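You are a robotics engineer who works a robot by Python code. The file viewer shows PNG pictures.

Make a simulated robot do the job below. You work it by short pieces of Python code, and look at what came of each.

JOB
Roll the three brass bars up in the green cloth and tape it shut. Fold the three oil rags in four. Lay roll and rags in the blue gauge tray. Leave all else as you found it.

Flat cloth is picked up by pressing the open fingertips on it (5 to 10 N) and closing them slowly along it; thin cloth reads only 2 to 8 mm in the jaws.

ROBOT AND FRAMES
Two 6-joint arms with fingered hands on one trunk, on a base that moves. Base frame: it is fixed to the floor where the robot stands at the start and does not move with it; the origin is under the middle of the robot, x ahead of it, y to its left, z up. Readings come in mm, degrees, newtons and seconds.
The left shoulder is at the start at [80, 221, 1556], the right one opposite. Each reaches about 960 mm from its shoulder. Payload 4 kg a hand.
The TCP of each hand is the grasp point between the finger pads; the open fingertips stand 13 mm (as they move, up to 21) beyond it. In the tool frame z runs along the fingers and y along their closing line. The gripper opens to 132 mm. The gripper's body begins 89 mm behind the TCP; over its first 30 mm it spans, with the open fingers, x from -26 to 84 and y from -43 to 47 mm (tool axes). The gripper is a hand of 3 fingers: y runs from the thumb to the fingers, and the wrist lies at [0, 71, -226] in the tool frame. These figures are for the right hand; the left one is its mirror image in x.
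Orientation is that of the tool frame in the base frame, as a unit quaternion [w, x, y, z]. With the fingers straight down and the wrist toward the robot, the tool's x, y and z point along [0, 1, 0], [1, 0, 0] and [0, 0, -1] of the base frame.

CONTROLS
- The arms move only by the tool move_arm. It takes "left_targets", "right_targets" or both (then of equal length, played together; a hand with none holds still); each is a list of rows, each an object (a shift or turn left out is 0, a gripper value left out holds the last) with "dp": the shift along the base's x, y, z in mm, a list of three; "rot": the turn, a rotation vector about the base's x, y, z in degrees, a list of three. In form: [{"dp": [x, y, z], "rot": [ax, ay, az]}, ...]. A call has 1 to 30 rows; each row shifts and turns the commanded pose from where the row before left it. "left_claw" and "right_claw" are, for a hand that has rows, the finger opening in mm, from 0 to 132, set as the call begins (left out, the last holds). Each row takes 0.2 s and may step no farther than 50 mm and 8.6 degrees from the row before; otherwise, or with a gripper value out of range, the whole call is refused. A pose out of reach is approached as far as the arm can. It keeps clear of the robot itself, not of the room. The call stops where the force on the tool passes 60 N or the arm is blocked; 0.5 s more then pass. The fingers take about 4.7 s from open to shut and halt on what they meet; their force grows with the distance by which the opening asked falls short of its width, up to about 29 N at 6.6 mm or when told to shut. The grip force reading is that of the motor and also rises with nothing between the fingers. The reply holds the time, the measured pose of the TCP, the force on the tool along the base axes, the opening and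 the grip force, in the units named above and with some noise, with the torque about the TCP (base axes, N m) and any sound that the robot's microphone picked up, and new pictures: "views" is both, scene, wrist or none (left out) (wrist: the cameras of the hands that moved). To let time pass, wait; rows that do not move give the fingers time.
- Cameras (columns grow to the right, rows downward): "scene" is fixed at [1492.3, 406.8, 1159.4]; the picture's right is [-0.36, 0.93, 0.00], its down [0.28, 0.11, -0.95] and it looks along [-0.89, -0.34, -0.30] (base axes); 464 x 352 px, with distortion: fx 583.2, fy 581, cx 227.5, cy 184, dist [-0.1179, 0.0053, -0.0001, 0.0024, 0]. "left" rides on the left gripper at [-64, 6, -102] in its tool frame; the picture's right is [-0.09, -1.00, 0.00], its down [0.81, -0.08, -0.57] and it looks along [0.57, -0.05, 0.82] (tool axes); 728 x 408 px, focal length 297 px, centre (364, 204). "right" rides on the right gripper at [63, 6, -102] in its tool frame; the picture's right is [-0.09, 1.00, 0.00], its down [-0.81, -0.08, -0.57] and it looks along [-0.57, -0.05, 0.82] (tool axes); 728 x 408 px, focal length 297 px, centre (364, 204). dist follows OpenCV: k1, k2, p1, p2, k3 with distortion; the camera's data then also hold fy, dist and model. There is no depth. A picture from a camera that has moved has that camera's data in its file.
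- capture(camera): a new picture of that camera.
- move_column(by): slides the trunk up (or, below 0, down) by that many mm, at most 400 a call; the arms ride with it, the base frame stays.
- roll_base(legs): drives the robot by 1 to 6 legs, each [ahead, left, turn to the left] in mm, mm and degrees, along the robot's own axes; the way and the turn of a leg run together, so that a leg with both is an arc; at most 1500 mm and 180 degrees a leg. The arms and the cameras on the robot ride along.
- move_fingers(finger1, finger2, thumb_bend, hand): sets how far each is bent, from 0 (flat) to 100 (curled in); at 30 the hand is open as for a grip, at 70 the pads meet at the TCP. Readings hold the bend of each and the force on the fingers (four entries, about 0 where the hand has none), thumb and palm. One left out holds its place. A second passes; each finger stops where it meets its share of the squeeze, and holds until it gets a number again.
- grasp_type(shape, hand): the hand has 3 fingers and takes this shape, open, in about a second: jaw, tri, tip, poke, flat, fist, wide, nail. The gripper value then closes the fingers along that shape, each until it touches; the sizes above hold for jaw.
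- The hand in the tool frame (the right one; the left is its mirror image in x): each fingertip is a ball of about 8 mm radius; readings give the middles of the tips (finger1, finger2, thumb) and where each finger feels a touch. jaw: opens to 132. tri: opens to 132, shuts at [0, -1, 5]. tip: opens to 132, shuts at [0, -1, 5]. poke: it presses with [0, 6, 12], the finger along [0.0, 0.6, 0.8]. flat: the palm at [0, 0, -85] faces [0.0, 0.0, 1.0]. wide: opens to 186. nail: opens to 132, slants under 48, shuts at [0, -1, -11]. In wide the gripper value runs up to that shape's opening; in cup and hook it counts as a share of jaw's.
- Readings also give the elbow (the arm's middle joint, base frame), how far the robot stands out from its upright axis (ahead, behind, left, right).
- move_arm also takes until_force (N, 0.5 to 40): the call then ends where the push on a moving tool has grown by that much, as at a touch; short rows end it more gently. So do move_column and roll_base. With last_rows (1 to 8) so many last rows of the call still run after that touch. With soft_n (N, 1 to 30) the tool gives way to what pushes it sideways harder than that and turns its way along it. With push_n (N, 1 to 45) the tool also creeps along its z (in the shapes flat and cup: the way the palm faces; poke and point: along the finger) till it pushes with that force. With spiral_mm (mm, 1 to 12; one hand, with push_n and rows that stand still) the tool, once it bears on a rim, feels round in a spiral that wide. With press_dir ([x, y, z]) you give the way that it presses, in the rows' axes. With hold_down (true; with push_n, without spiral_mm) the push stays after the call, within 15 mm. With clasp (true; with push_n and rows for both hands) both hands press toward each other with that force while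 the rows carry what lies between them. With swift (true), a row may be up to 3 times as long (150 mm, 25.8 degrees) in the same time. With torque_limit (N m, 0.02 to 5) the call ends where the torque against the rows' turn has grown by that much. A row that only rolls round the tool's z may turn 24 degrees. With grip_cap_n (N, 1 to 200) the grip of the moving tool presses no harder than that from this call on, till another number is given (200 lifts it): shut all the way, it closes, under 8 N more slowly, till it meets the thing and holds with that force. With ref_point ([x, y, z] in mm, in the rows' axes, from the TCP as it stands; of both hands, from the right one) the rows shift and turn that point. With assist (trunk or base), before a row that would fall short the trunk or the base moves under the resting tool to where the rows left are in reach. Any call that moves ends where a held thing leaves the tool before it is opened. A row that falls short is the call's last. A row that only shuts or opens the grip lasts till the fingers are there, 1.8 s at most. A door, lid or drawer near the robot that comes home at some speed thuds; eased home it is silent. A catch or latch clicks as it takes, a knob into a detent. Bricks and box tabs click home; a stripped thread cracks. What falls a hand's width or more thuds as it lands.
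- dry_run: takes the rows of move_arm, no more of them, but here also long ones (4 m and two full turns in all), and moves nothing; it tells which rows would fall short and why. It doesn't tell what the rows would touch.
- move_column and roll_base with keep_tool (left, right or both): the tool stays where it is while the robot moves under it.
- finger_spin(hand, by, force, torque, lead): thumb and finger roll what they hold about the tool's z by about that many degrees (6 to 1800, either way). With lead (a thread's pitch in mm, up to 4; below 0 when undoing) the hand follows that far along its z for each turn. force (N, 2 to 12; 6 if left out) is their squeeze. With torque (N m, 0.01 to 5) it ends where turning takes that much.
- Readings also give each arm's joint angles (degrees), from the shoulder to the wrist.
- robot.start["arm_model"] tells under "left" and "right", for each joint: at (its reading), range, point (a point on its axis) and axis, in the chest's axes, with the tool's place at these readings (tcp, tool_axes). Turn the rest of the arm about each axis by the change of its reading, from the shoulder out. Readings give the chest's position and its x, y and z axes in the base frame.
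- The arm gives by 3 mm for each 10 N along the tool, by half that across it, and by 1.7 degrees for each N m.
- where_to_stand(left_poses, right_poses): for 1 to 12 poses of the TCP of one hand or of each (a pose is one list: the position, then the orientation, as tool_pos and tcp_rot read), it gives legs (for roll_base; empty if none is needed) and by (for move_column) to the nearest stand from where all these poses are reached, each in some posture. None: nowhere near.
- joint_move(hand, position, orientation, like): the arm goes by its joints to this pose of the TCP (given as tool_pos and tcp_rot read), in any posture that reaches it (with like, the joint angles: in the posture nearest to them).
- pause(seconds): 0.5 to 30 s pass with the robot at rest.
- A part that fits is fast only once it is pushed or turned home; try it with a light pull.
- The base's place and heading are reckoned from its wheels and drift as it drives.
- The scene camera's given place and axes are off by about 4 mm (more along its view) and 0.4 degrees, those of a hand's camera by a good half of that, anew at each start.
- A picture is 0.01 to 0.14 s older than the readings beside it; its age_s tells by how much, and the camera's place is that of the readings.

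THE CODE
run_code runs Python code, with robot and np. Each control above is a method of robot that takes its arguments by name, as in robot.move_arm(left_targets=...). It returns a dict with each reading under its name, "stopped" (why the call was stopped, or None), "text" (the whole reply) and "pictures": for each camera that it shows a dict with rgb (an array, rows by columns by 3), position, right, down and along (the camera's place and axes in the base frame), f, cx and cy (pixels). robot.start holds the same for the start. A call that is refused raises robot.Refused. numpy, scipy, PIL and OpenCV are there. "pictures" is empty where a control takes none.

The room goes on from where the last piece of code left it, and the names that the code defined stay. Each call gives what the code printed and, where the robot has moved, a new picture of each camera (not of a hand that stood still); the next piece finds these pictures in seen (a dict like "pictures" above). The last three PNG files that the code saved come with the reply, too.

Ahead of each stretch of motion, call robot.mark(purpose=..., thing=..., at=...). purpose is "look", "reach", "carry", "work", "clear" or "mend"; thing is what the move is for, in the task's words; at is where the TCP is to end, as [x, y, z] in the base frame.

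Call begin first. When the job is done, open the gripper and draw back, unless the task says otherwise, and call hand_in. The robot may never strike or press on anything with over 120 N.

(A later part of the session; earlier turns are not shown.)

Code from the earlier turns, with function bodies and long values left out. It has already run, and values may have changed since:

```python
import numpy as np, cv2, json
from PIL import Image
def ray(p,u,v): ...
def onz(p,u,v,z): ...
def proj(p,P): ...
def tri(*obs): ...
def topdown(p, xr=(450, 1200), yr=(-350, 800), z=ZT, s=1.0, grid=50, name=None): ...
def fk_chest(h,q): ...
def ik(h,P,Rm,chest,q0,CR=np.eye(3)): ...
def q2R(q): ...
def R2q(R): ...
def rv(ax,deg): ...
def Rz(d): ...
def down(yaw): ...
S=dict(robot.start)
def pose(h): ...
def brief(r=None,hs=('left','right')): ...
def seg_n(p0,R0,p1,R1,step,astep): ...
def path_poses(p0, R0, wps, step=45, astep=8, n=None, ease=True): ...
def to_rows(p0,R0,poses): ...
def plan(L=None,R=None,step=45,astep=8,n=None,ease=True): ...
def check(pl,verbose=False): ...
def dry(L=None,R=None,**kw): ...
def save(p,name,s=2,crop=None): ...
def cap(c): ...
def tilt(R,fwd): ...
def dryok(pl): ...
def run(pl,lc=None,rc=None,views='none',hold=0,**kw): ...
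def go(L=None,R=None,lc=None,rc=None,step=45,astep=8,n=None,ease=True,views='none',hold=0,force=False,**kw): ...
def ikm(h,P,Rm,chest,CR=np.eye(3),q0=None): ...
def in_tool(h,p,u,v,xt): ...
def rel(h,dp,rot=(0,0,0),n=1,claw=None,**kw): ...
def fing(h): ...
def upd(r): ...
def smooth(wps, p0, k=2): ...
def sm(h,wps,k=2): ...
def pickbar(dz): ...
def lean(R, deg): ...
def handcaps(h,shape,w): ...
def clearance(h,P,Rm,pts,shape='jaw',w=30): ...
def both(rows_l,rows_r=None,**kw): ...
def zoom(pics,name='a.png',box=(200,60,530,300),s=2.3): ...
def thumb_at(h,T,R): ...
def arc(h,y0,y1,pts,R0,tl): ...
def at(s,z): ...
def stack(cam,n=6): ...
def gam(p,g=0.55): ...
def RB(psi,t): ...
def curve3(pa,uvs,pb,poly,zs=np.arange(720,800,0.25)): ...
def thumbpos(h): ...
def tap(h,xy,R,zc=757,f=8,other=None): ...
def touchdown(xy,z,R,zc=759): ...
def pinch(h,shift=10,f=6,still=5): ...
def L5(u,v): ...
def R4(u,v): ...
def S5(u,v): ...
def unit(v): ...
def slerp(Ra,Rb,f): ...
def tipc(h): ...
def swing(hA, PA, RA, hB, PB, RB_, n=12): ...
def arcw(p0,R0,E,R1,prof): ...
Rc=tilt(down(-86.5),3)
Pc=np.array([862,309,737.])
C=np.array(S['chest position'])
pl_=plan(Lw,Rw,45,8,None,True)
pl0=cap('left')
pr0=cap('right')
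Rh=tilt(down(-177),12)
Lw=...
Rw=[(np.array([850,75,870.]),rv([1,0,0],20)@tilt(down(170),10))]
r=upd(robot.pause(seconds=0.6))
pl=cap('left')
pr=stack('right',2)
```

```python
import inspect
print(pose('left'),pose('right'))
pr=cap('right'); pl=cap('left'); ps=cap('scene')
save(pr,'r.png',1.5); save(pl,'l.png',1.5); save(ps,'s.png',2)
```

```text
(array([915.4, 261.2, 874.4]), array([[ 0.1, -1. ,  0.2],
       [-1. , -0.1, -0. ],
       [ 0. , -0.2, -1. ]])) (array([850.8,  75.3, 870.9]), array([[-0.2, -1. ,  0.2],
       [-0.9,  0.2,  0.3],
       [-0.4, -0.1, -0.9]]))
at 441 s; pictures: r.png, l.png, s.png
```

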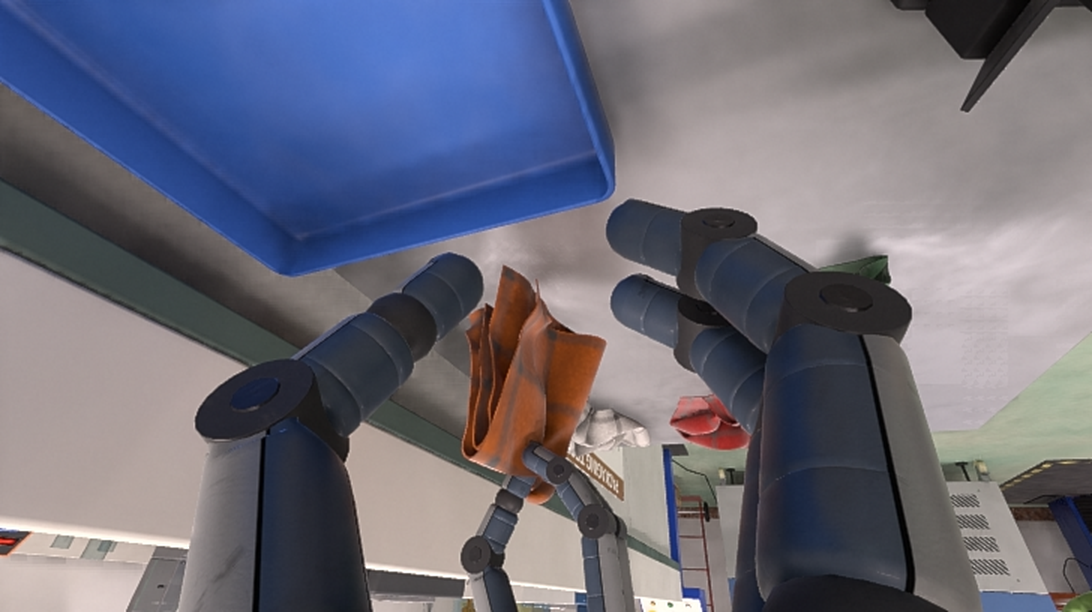

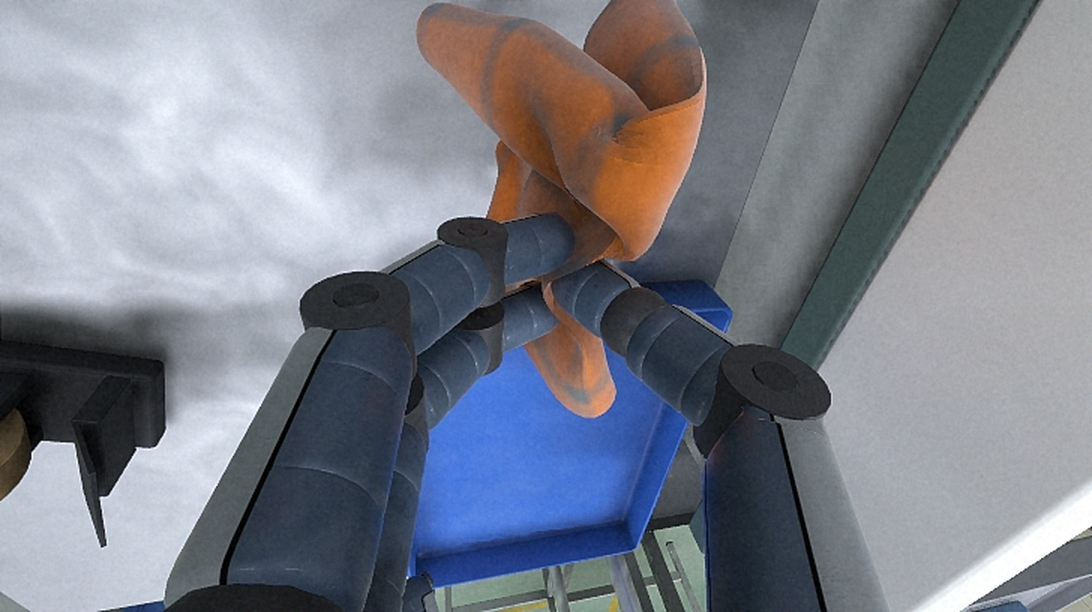

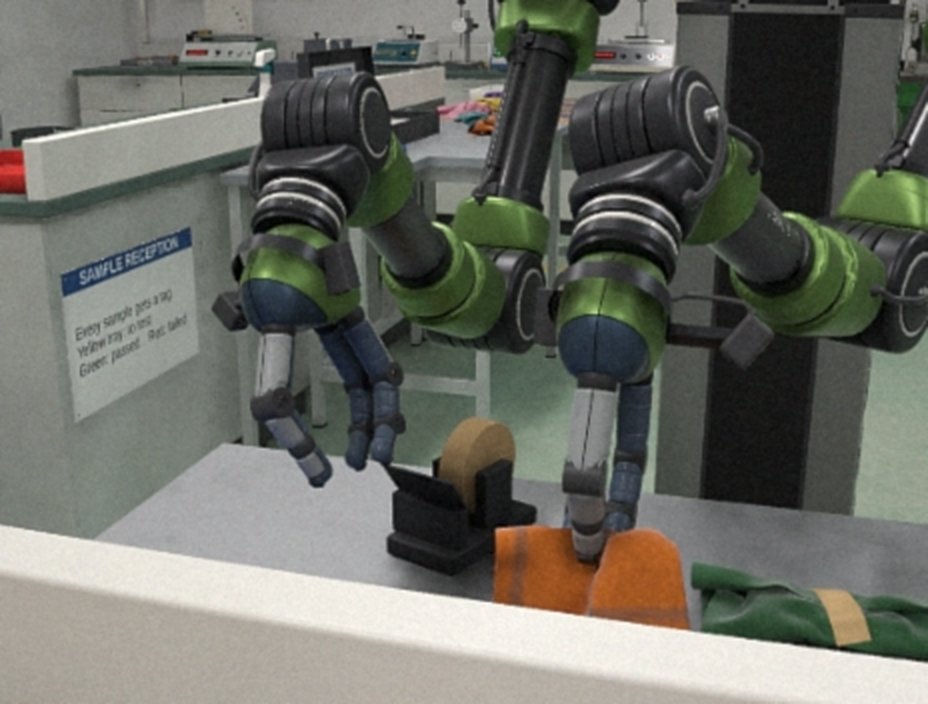

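```python
pr=stack('right',6); pl=stack('left',6)
im=cv2.resize(gam(pr,0.7)['rgb'][150:360,270:450] if isinstance(gam(pr,0.7),dict) else gam(pr,0.7)[150:360,270:450],None,fx=4.5,fy=4.5,interpolation=cv2.INTER_CUBIC)[::-1,::-1]
Image.fromarray(np.ascontiguousarray(im)).save('a.png')
print(pr['position'],pl['position'])
print(S['left_gripper_width'],S['left_grasp_force'])
```

```text
[816.6 -15.8 942.8] [885.1 324.  971.7]
0.0 28.8
at 441 s; pictures: a.png
```

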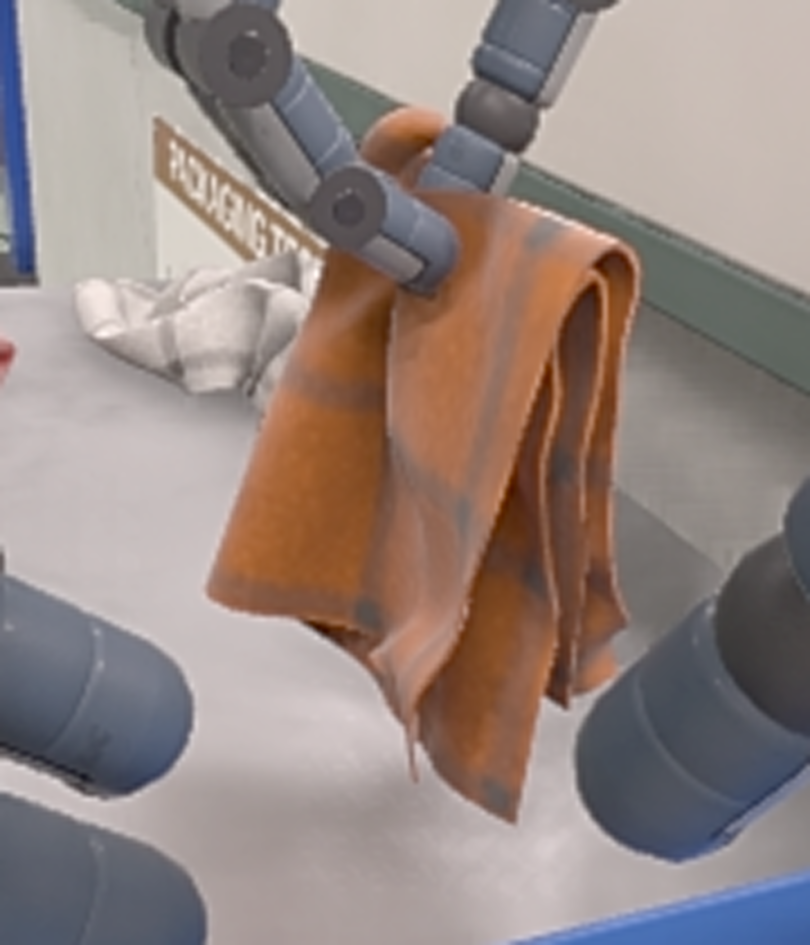

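```python
robot.mark(purpose='work',thing='orange oil rag (second fold)',at=[778,250,744])
D=down(-177)
W=[(np.array([908,259,852.]),tilt(D,14)),(np.array([880,256,830.]),tilt(D,18)),(np.array([845,254,803.]),tilt(D,22)),(np.array([810,252,773.]),tilt(D,25)),(np.array([780,250,745.]),tilt(D,26))]
r=go(L=W,step=16,hold=1)
brief(r,['left'])
pr=stack('right',4); pl=stack('left',4)
save(pr,'r.png',1.5); save(pl,'l.png',1.5)
```

```text
t 444.0 stopped: None base [180.8, 265.9, 0.2] chest [184.6, 265.3, 1204.2]
  left [779.1 250.4 745.2] z [0.43, 0.01, -0.9] y [-0.9, -0.05, -0.43] F [0.5, 0.9, -0.2] w 0.0 g 29.3 q [-34, 9, 0, 101, -41, -57, -137]
at 444 s; pictures: scene, left, r.png, l.png
```

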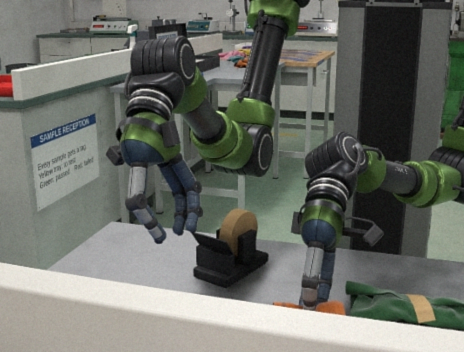

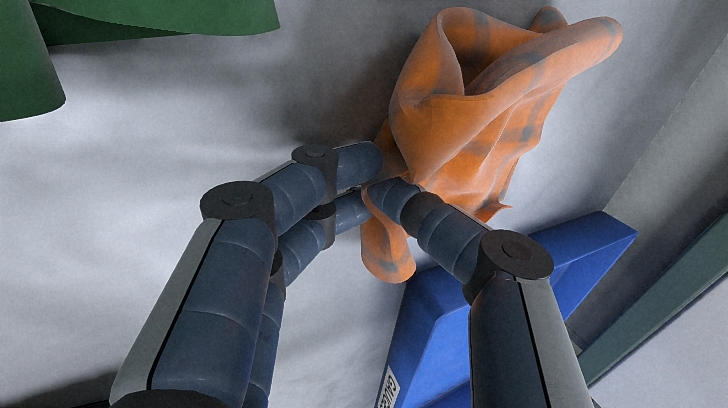

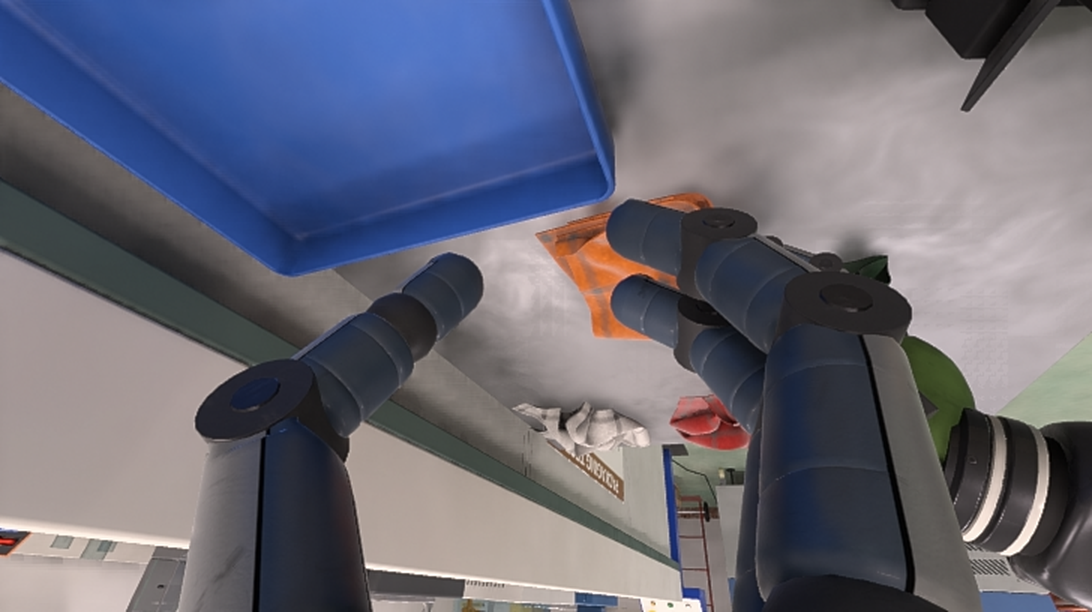

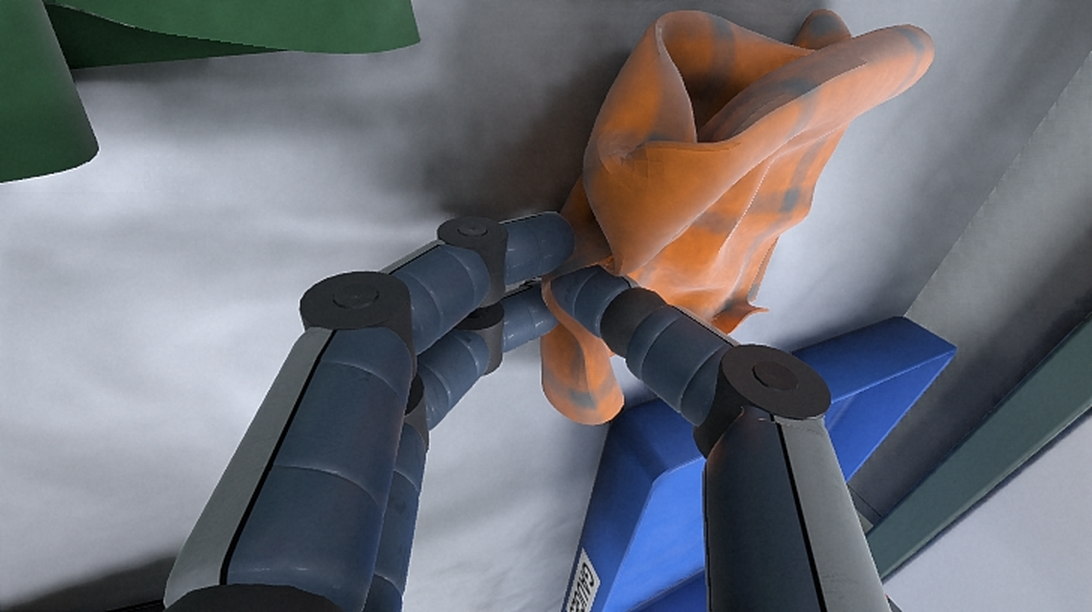

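```python
robot.mark(purpose='clear',thing='orange oil rag',at=[800,225,850])
r=rel('left',[0,0,0],n=5,claw=36); brief(r,['left'])
r=go(L=[(np.array([776,250,775.]),tilt(D,24)),(np.array([800,225,850.]),tilt(D,10))],step=25,hold=1)
brief(r,['left'])
pr=stack('right',4); pl=stack('left',4)
save(pr,'r.png',1.5); save(pl,'l.png',1.5)
topdown(pl,(720,980),(140,380),z=725,s=3,grid=20,name='t.png')
```

```text
>> ['left_mean force: [0.59, 0.88, -0.27]', 'right_mean force: [-0.88, -0.31, 0.44]']
t 445.7 stopped: None base [180.8, 265.9, 0.2] chest [184.5, 265.3, 1204.2]
  left [779.2 250.4 745.4] z [0.43, 0.01, -0.9] y [-0.9, -0.05, -0.43] F [0.7, 0.9, -0.3] w 36.9 g 0.0 q [-34, 9, 0, 101, -41, -57, -137]
t 447.7 stopped: None base [180.8, 265.9, 0.2] chest [185.0, 265.1, 1204.2]
  left [800.4 225.1 850.3] z [0.17, -0.0, -0.98] y [-0.98, -0.05, -0.17] F [0.0, 0.9, -0.2] w 36.7 g 0.1 q [-32, 27, 0, 100, -26, -83, -152]
at 448 s; pictures: scene, left, r.png, l.png, t.png
```

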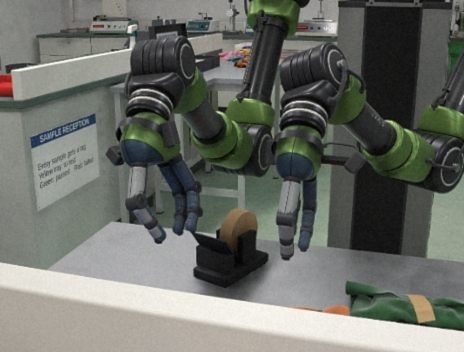

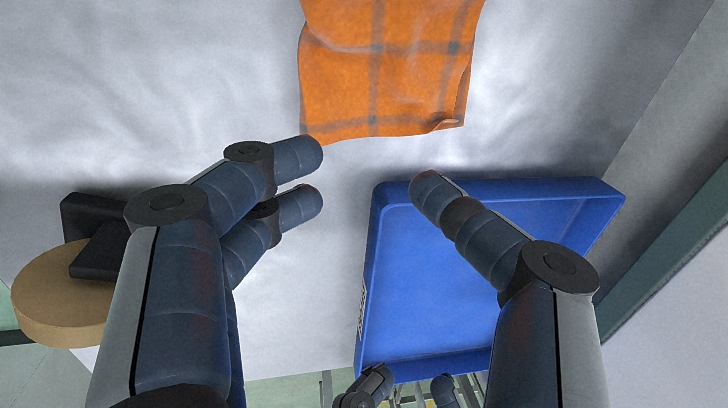

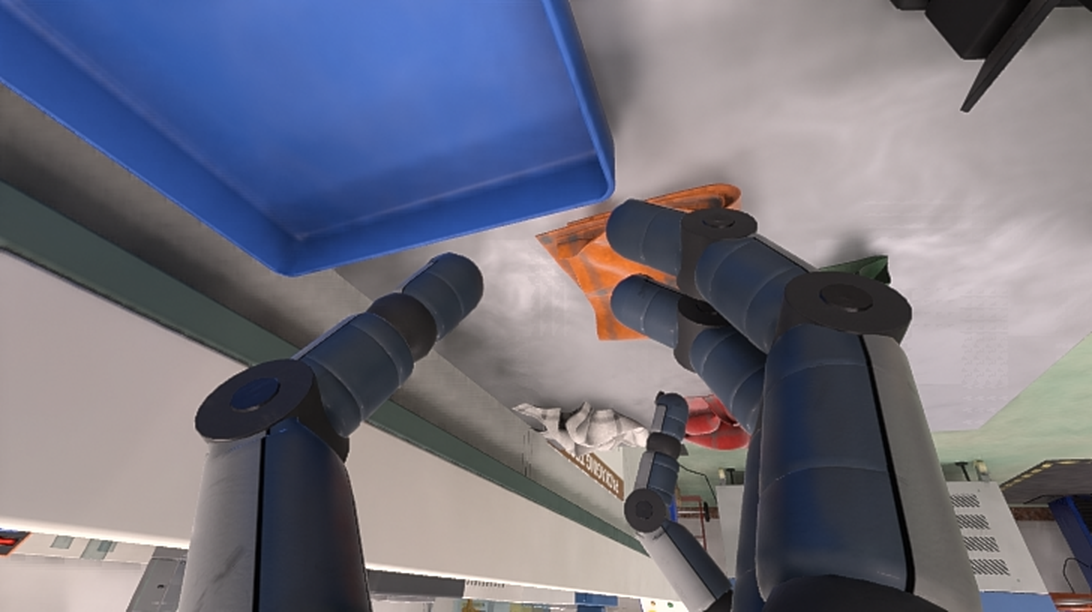

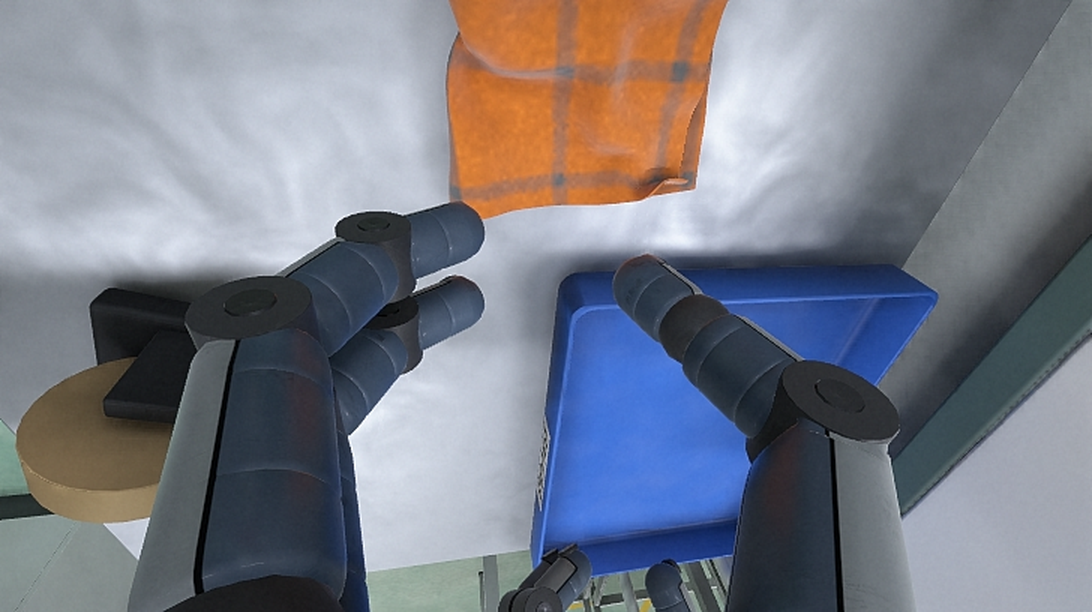

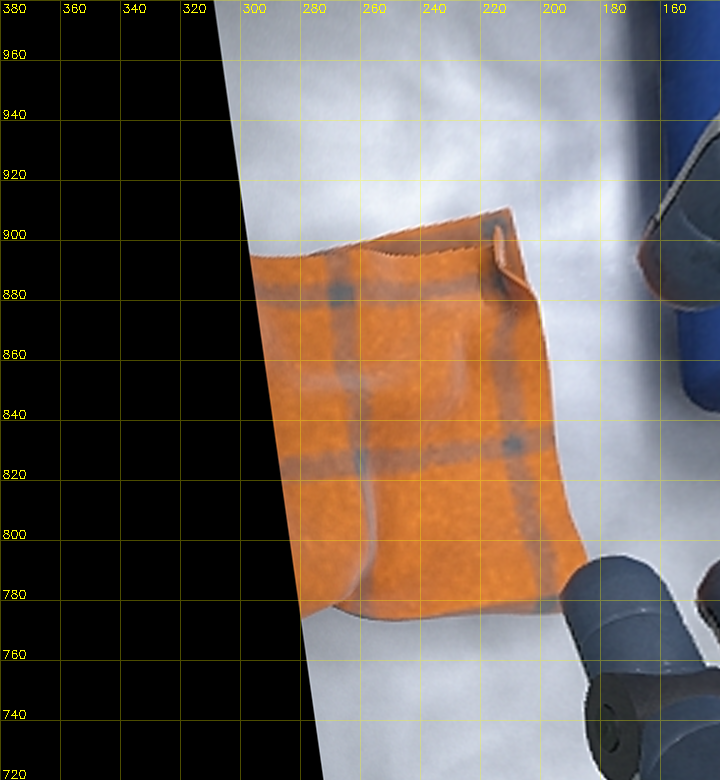

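```python
robot.mark(purpose='reach',thing='red oil rag',at=[800,305,850])
r=upd(robot.roll_base(legs=[[0,80,0]])); brief(r)
pr=stack('right',4); pl=stack('left',4)
save(pr,'r.png',1.5); save(pl,'l.png',1.5)
topdown(pl,(720,980),(140,380),z=725,s=3,grid=20,name='t.png')
```

```text
t 449.6 stopped: None base [180.6, 345.5, 0.1] chest [185.1, 343.7, 1204.2]
  left [800.6 304.3 850.2] z [0.17, -0.0, -0.98] y [-0.98, -0.05, -0.17] F [0.0, 0.7, -0.3] w 36.7 g 0.1 q [-32, 27, 0, 100, -26, -83, -152]
  right [850.9 154.5 871.2] z [0.17, 0.33, -0.93] y [-0.97, 0.22, -0.1] F [-0.5, -0.1, 0.5] w 36.5 g 0.0 q [3, 25, 0, 105, 9, -81, -161]
at 450 s; pictures: scene, right, left, r.png, l.png, t.png
```

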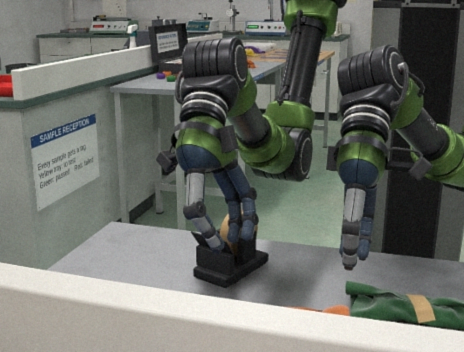

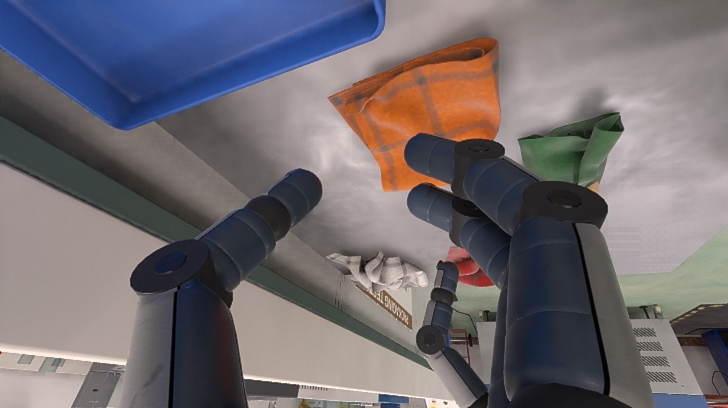

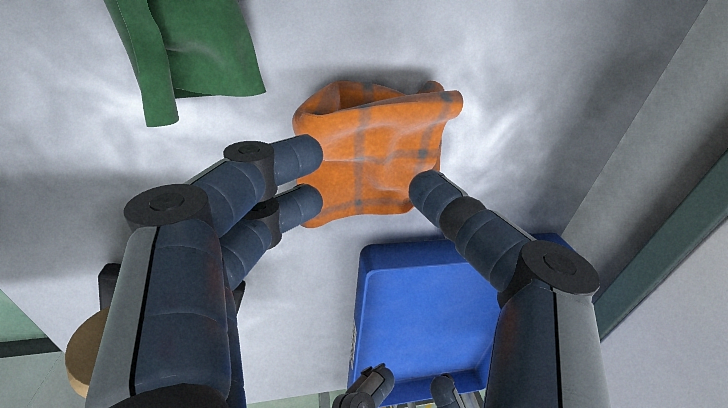

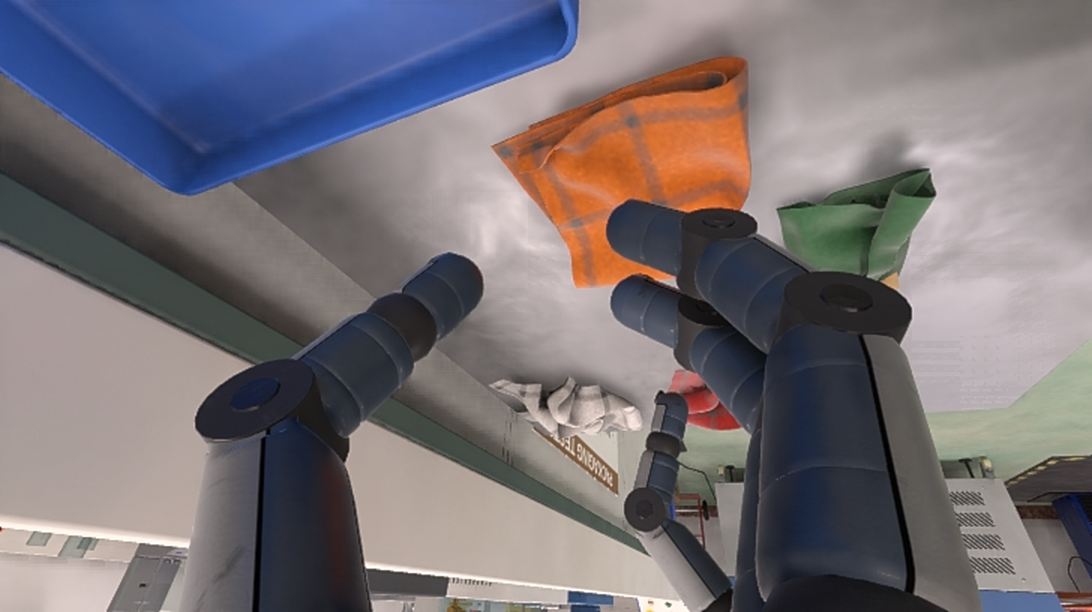

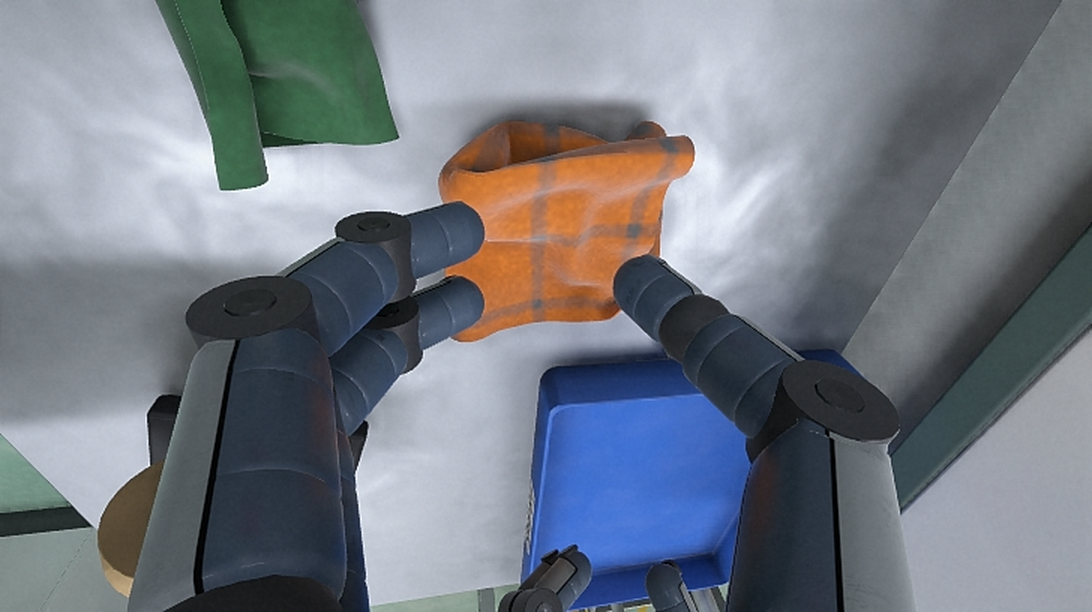

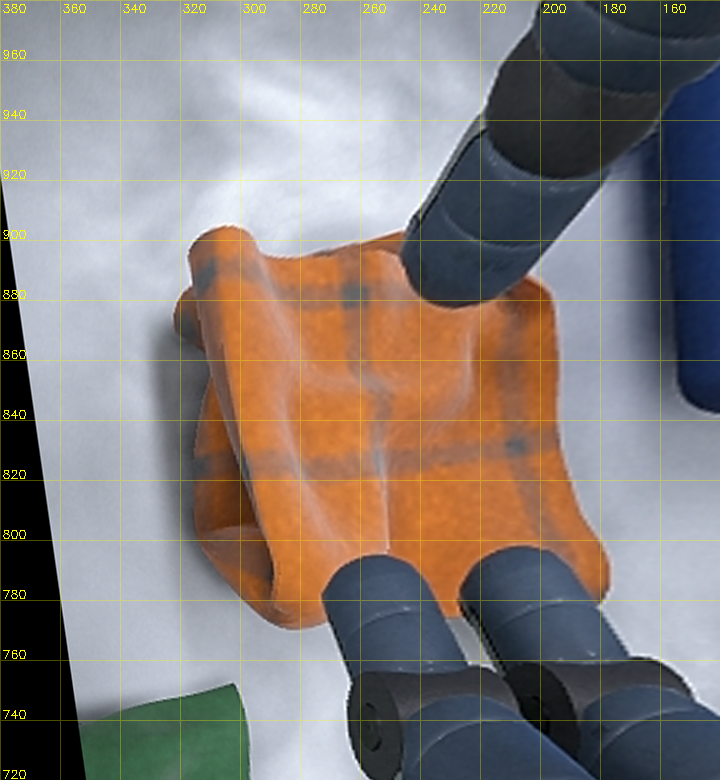

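```python
print(tri((pl,460,97),(pr,386,190)))
print(tri((pl,372,157),(pr,437,127)))
ps=stack('scene',6)
save(ps,'s.png',5,crop=(250,270,464,352))
for z in (730,740,750,760,770): print(z,proj(ps,[785,290,z]).round(1))
zoom([pr],'a.png',(310,20,520,210),4)
zoom([pl],'b.png',(270,60,490,240),4)
```

```text
(array([886.1, 318.8, 751. ]), [0.6, 0.6])
(array([829.4, 259.7, 733.7]), [5.3, 5.3])
730 [[332.3 325.8]]
740 [[332.7 319.5]]
750 [[333.2 313.2]]
760 [[333.6 306.8]]
770 [[334.1 300.4]]
at 450 s; pictures: s.png, a.png, b.png
```

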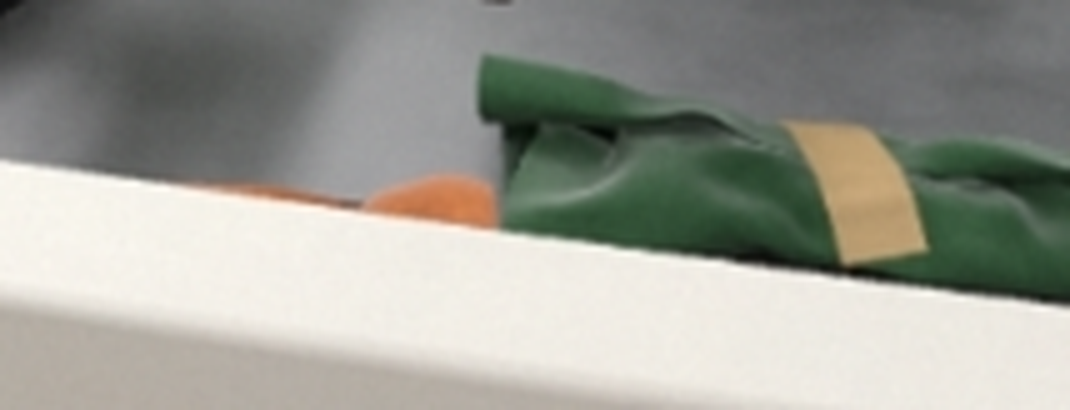

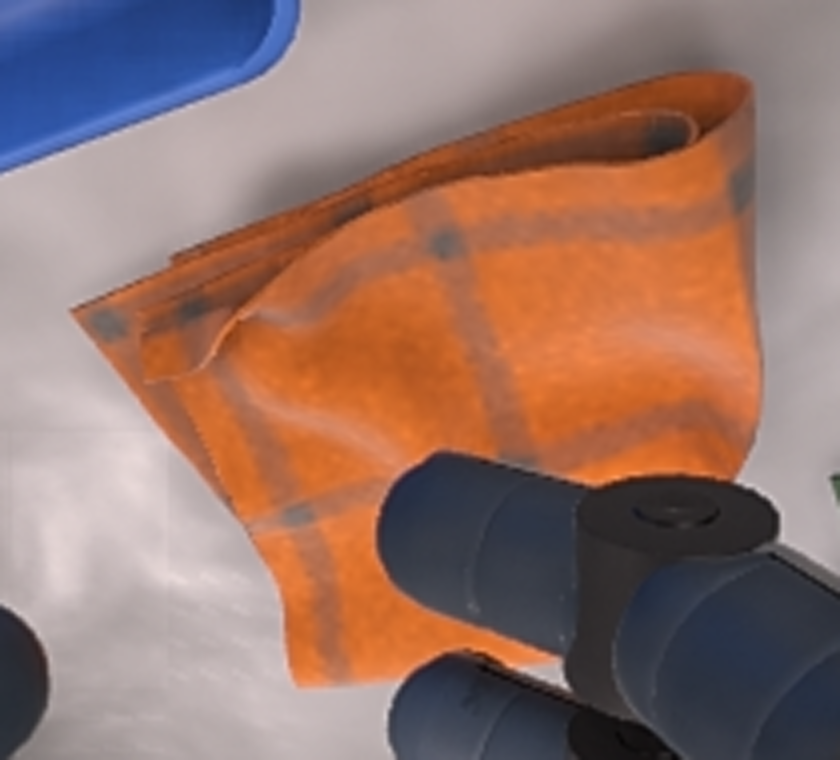

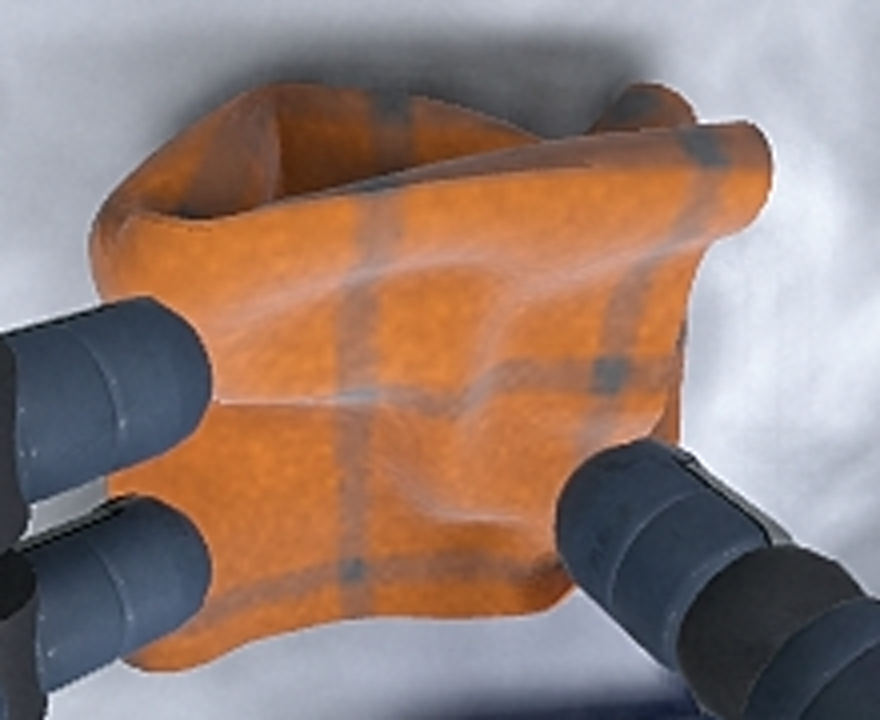

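```python
robot.mark(purpose='work',thing='orange oil rag (press the fold flat)',at=[822,296,738])
Dp=down(-172)
r=go(L=[(np.array([820,295,785.]),Dp),(np.array([822,296,750.]),Dp)],lc=50,step=25)
r=rel('left',[0,0,-18],n=6,until_force=6); brief(r,['left'])
pl=stack('left',3); pr=stack('right',3); save(pl,'l.png',1.5); zoom([pr],'a.png',(310,20,520,210),4)
```

```text
t 453.3 stopped: stopped in row 6 (left hand): the force on the tool changed by as much as was asked; the commanded pose now lies on the row's line, as far along as the tool got base [180.7, 345.4, 0.1] chest [185.0, 344.1, 1204.1]
  left [822.4 296.3 737.5] z [-0.0, 0.0, -1.0] y [-0.99, -0.14, 0.0] F [-0.6, 0.6, 3.0] w 49.7 g 0.1 q [-30, 31, 0, 76, -24, -75, -142]
at 453 s; pictures: scene, left, l.png, a.png
```

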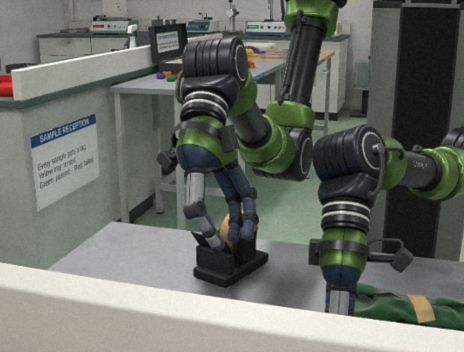

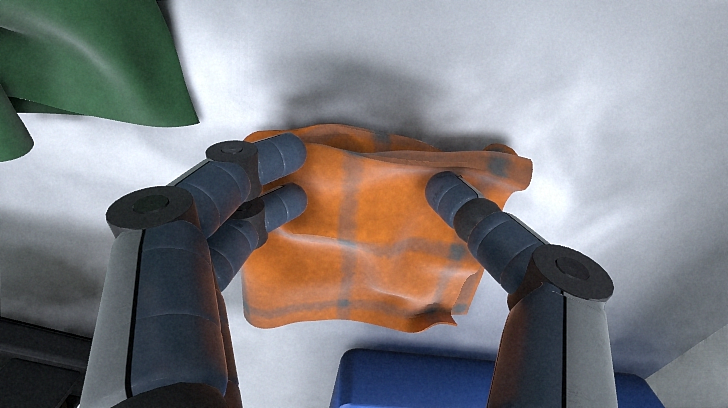

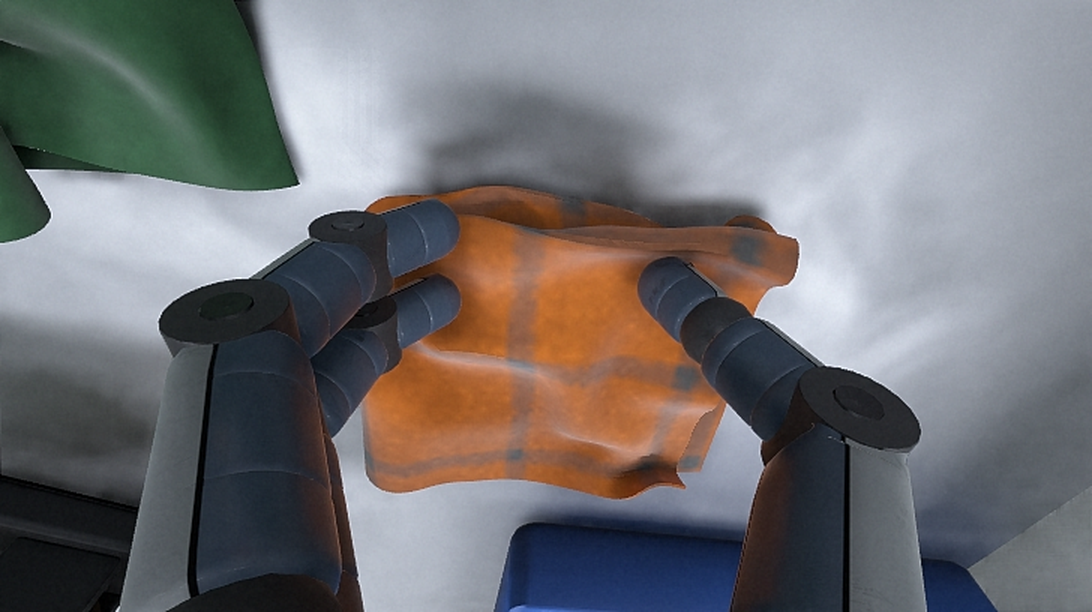

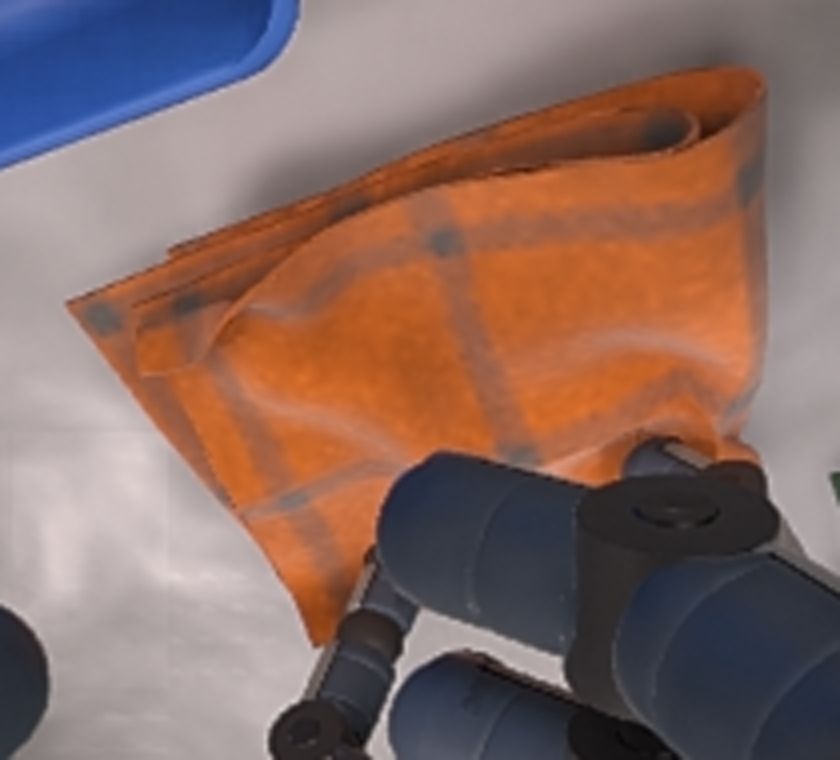

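```python
robot.mark(purpose='reach',thing='red oil rag',at=[815,350,890])
r=go(L=[(np.array([822,297,775.]),Dp),(np.array([818,320,840.]),tilt(down(-175),5)),(np.array([815,350,890.]),tilt(D,10))],step=35)
brief(r,['left'])
pl=stack('left',3); pr=stack('right',3); ps=stack('scene',4)
zoom([pl],'b.png',(270,100,490,280),4); zoom([pr],'a.png',(310,20,520,210),4); save(ps,'s.png',5,crop=(250,270,464,352))
```

```text
t 455.1 stopped: None base [180.7, 345.4, 0.1] chest [185.2, 344.2, 1204.2]
  left [814.6 350.1 889.2] z [0.17, 0.0, -0.98] y [-0.98, -0.05, -0.17] F [0.0, 0.7, -0.6] w 49.1 g 0.0 q [-26, 29, 0, 104, -22, -87, -159]
at 455 s; pictures: scene, left, b.png, a.png, s.png
```

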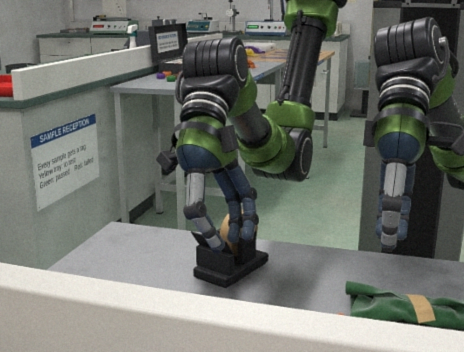

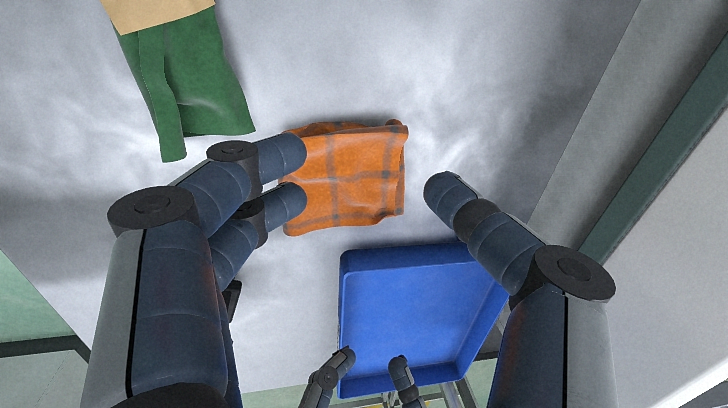

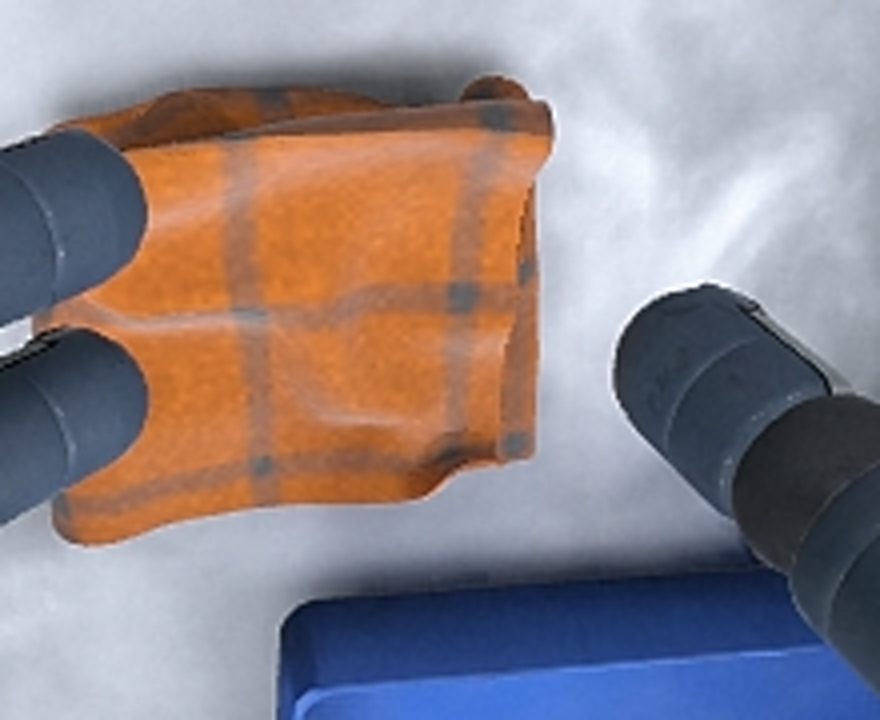

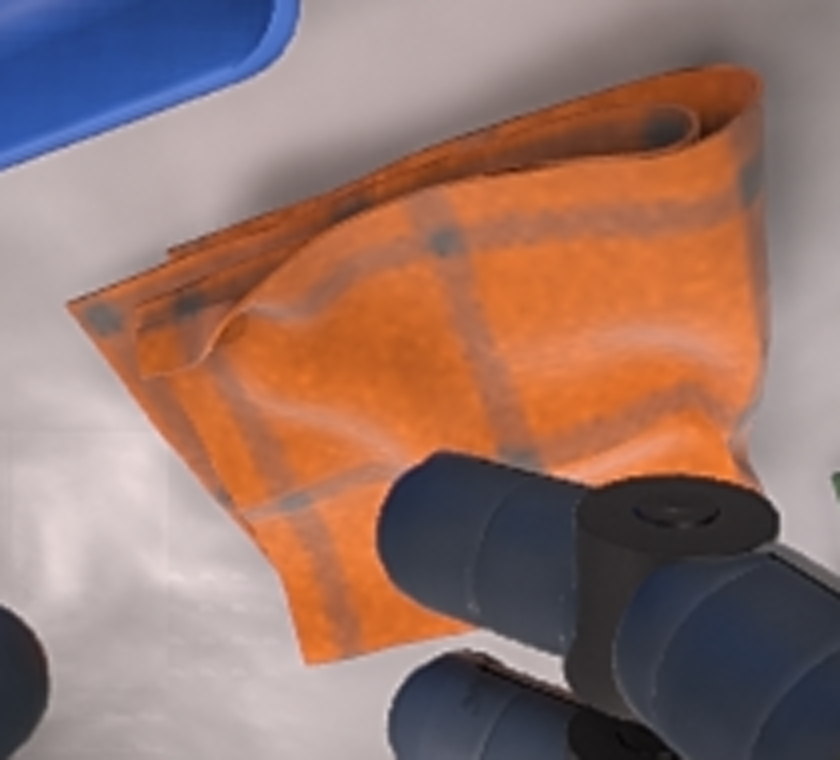

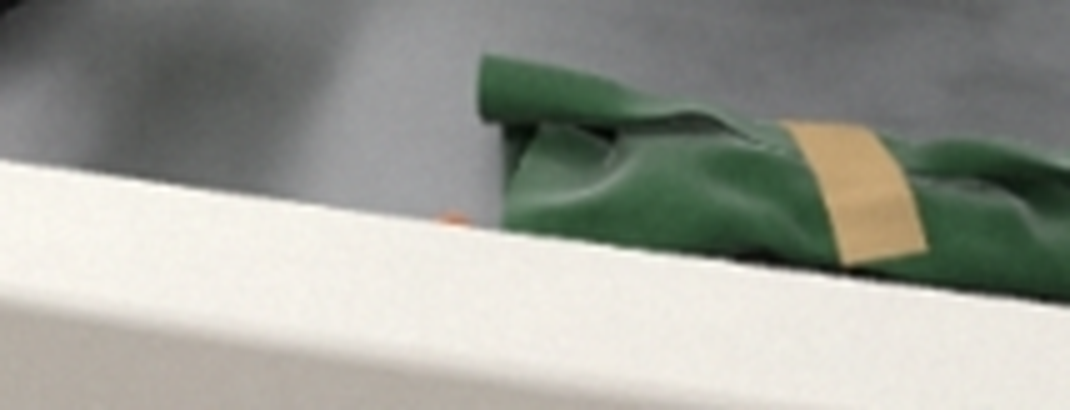

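```python
robot.mark(purpose='reach',thing='red oil rag',at=[790,660,880])
r=upd(robot.roll_base(legs=[[0,185,0]])); brief(r)
pr=stack('right',4); save(pr,'r.png',1.5)
r=go(L=[(np.array([780,660,880.]),tilt(down(-172),10))],lc=60,step=40,hold=1); brief(r,['left'])
pl=stack('left',4); save(pl,'l.png',1.5)
topdown(pl,(600,1080),(420,760),z=728,s=2,grid=20,name='t.png')
```

```text
t 457.1 stopped: None base [181.9, 527.0, 0.2] chest [185.4, 526.4, 1204.2]
  left [814.7 533.9 889. ] z [0.18, 0.0, -0.98] y [-0.98, -0.05, -0.18] F [0.1, 0.8, -0.3] w 49.1 g 0.0 q [-26, 29, 0, 104, -22, -87, -159]
  right [851.5 338.6 871.4] z [0.17, 0.33, -0.93] y [-0.97, 0.22, -0.1] F [-1.4, 0.1, 0.0] w 36.5 g 0.0 q [3, 25, 0, 105, 9, -81, -161]
t 458.6 stopped: None base [181.9, 527.0, 0.2] chest [185.1, 526.0, 1204.2]
  left [779.8 659.7 879.9] z [0.17, -0.0, -0.98] y [-0.98, -0.14, -0.17] F [-0.1, 0.4, 0.2] w 59.8 g 0.1 q [-14, 20, 0, 118, -15, -90, -165]
at 459 s; pictures: scene, right, left, r.png, l.png, t.png
```

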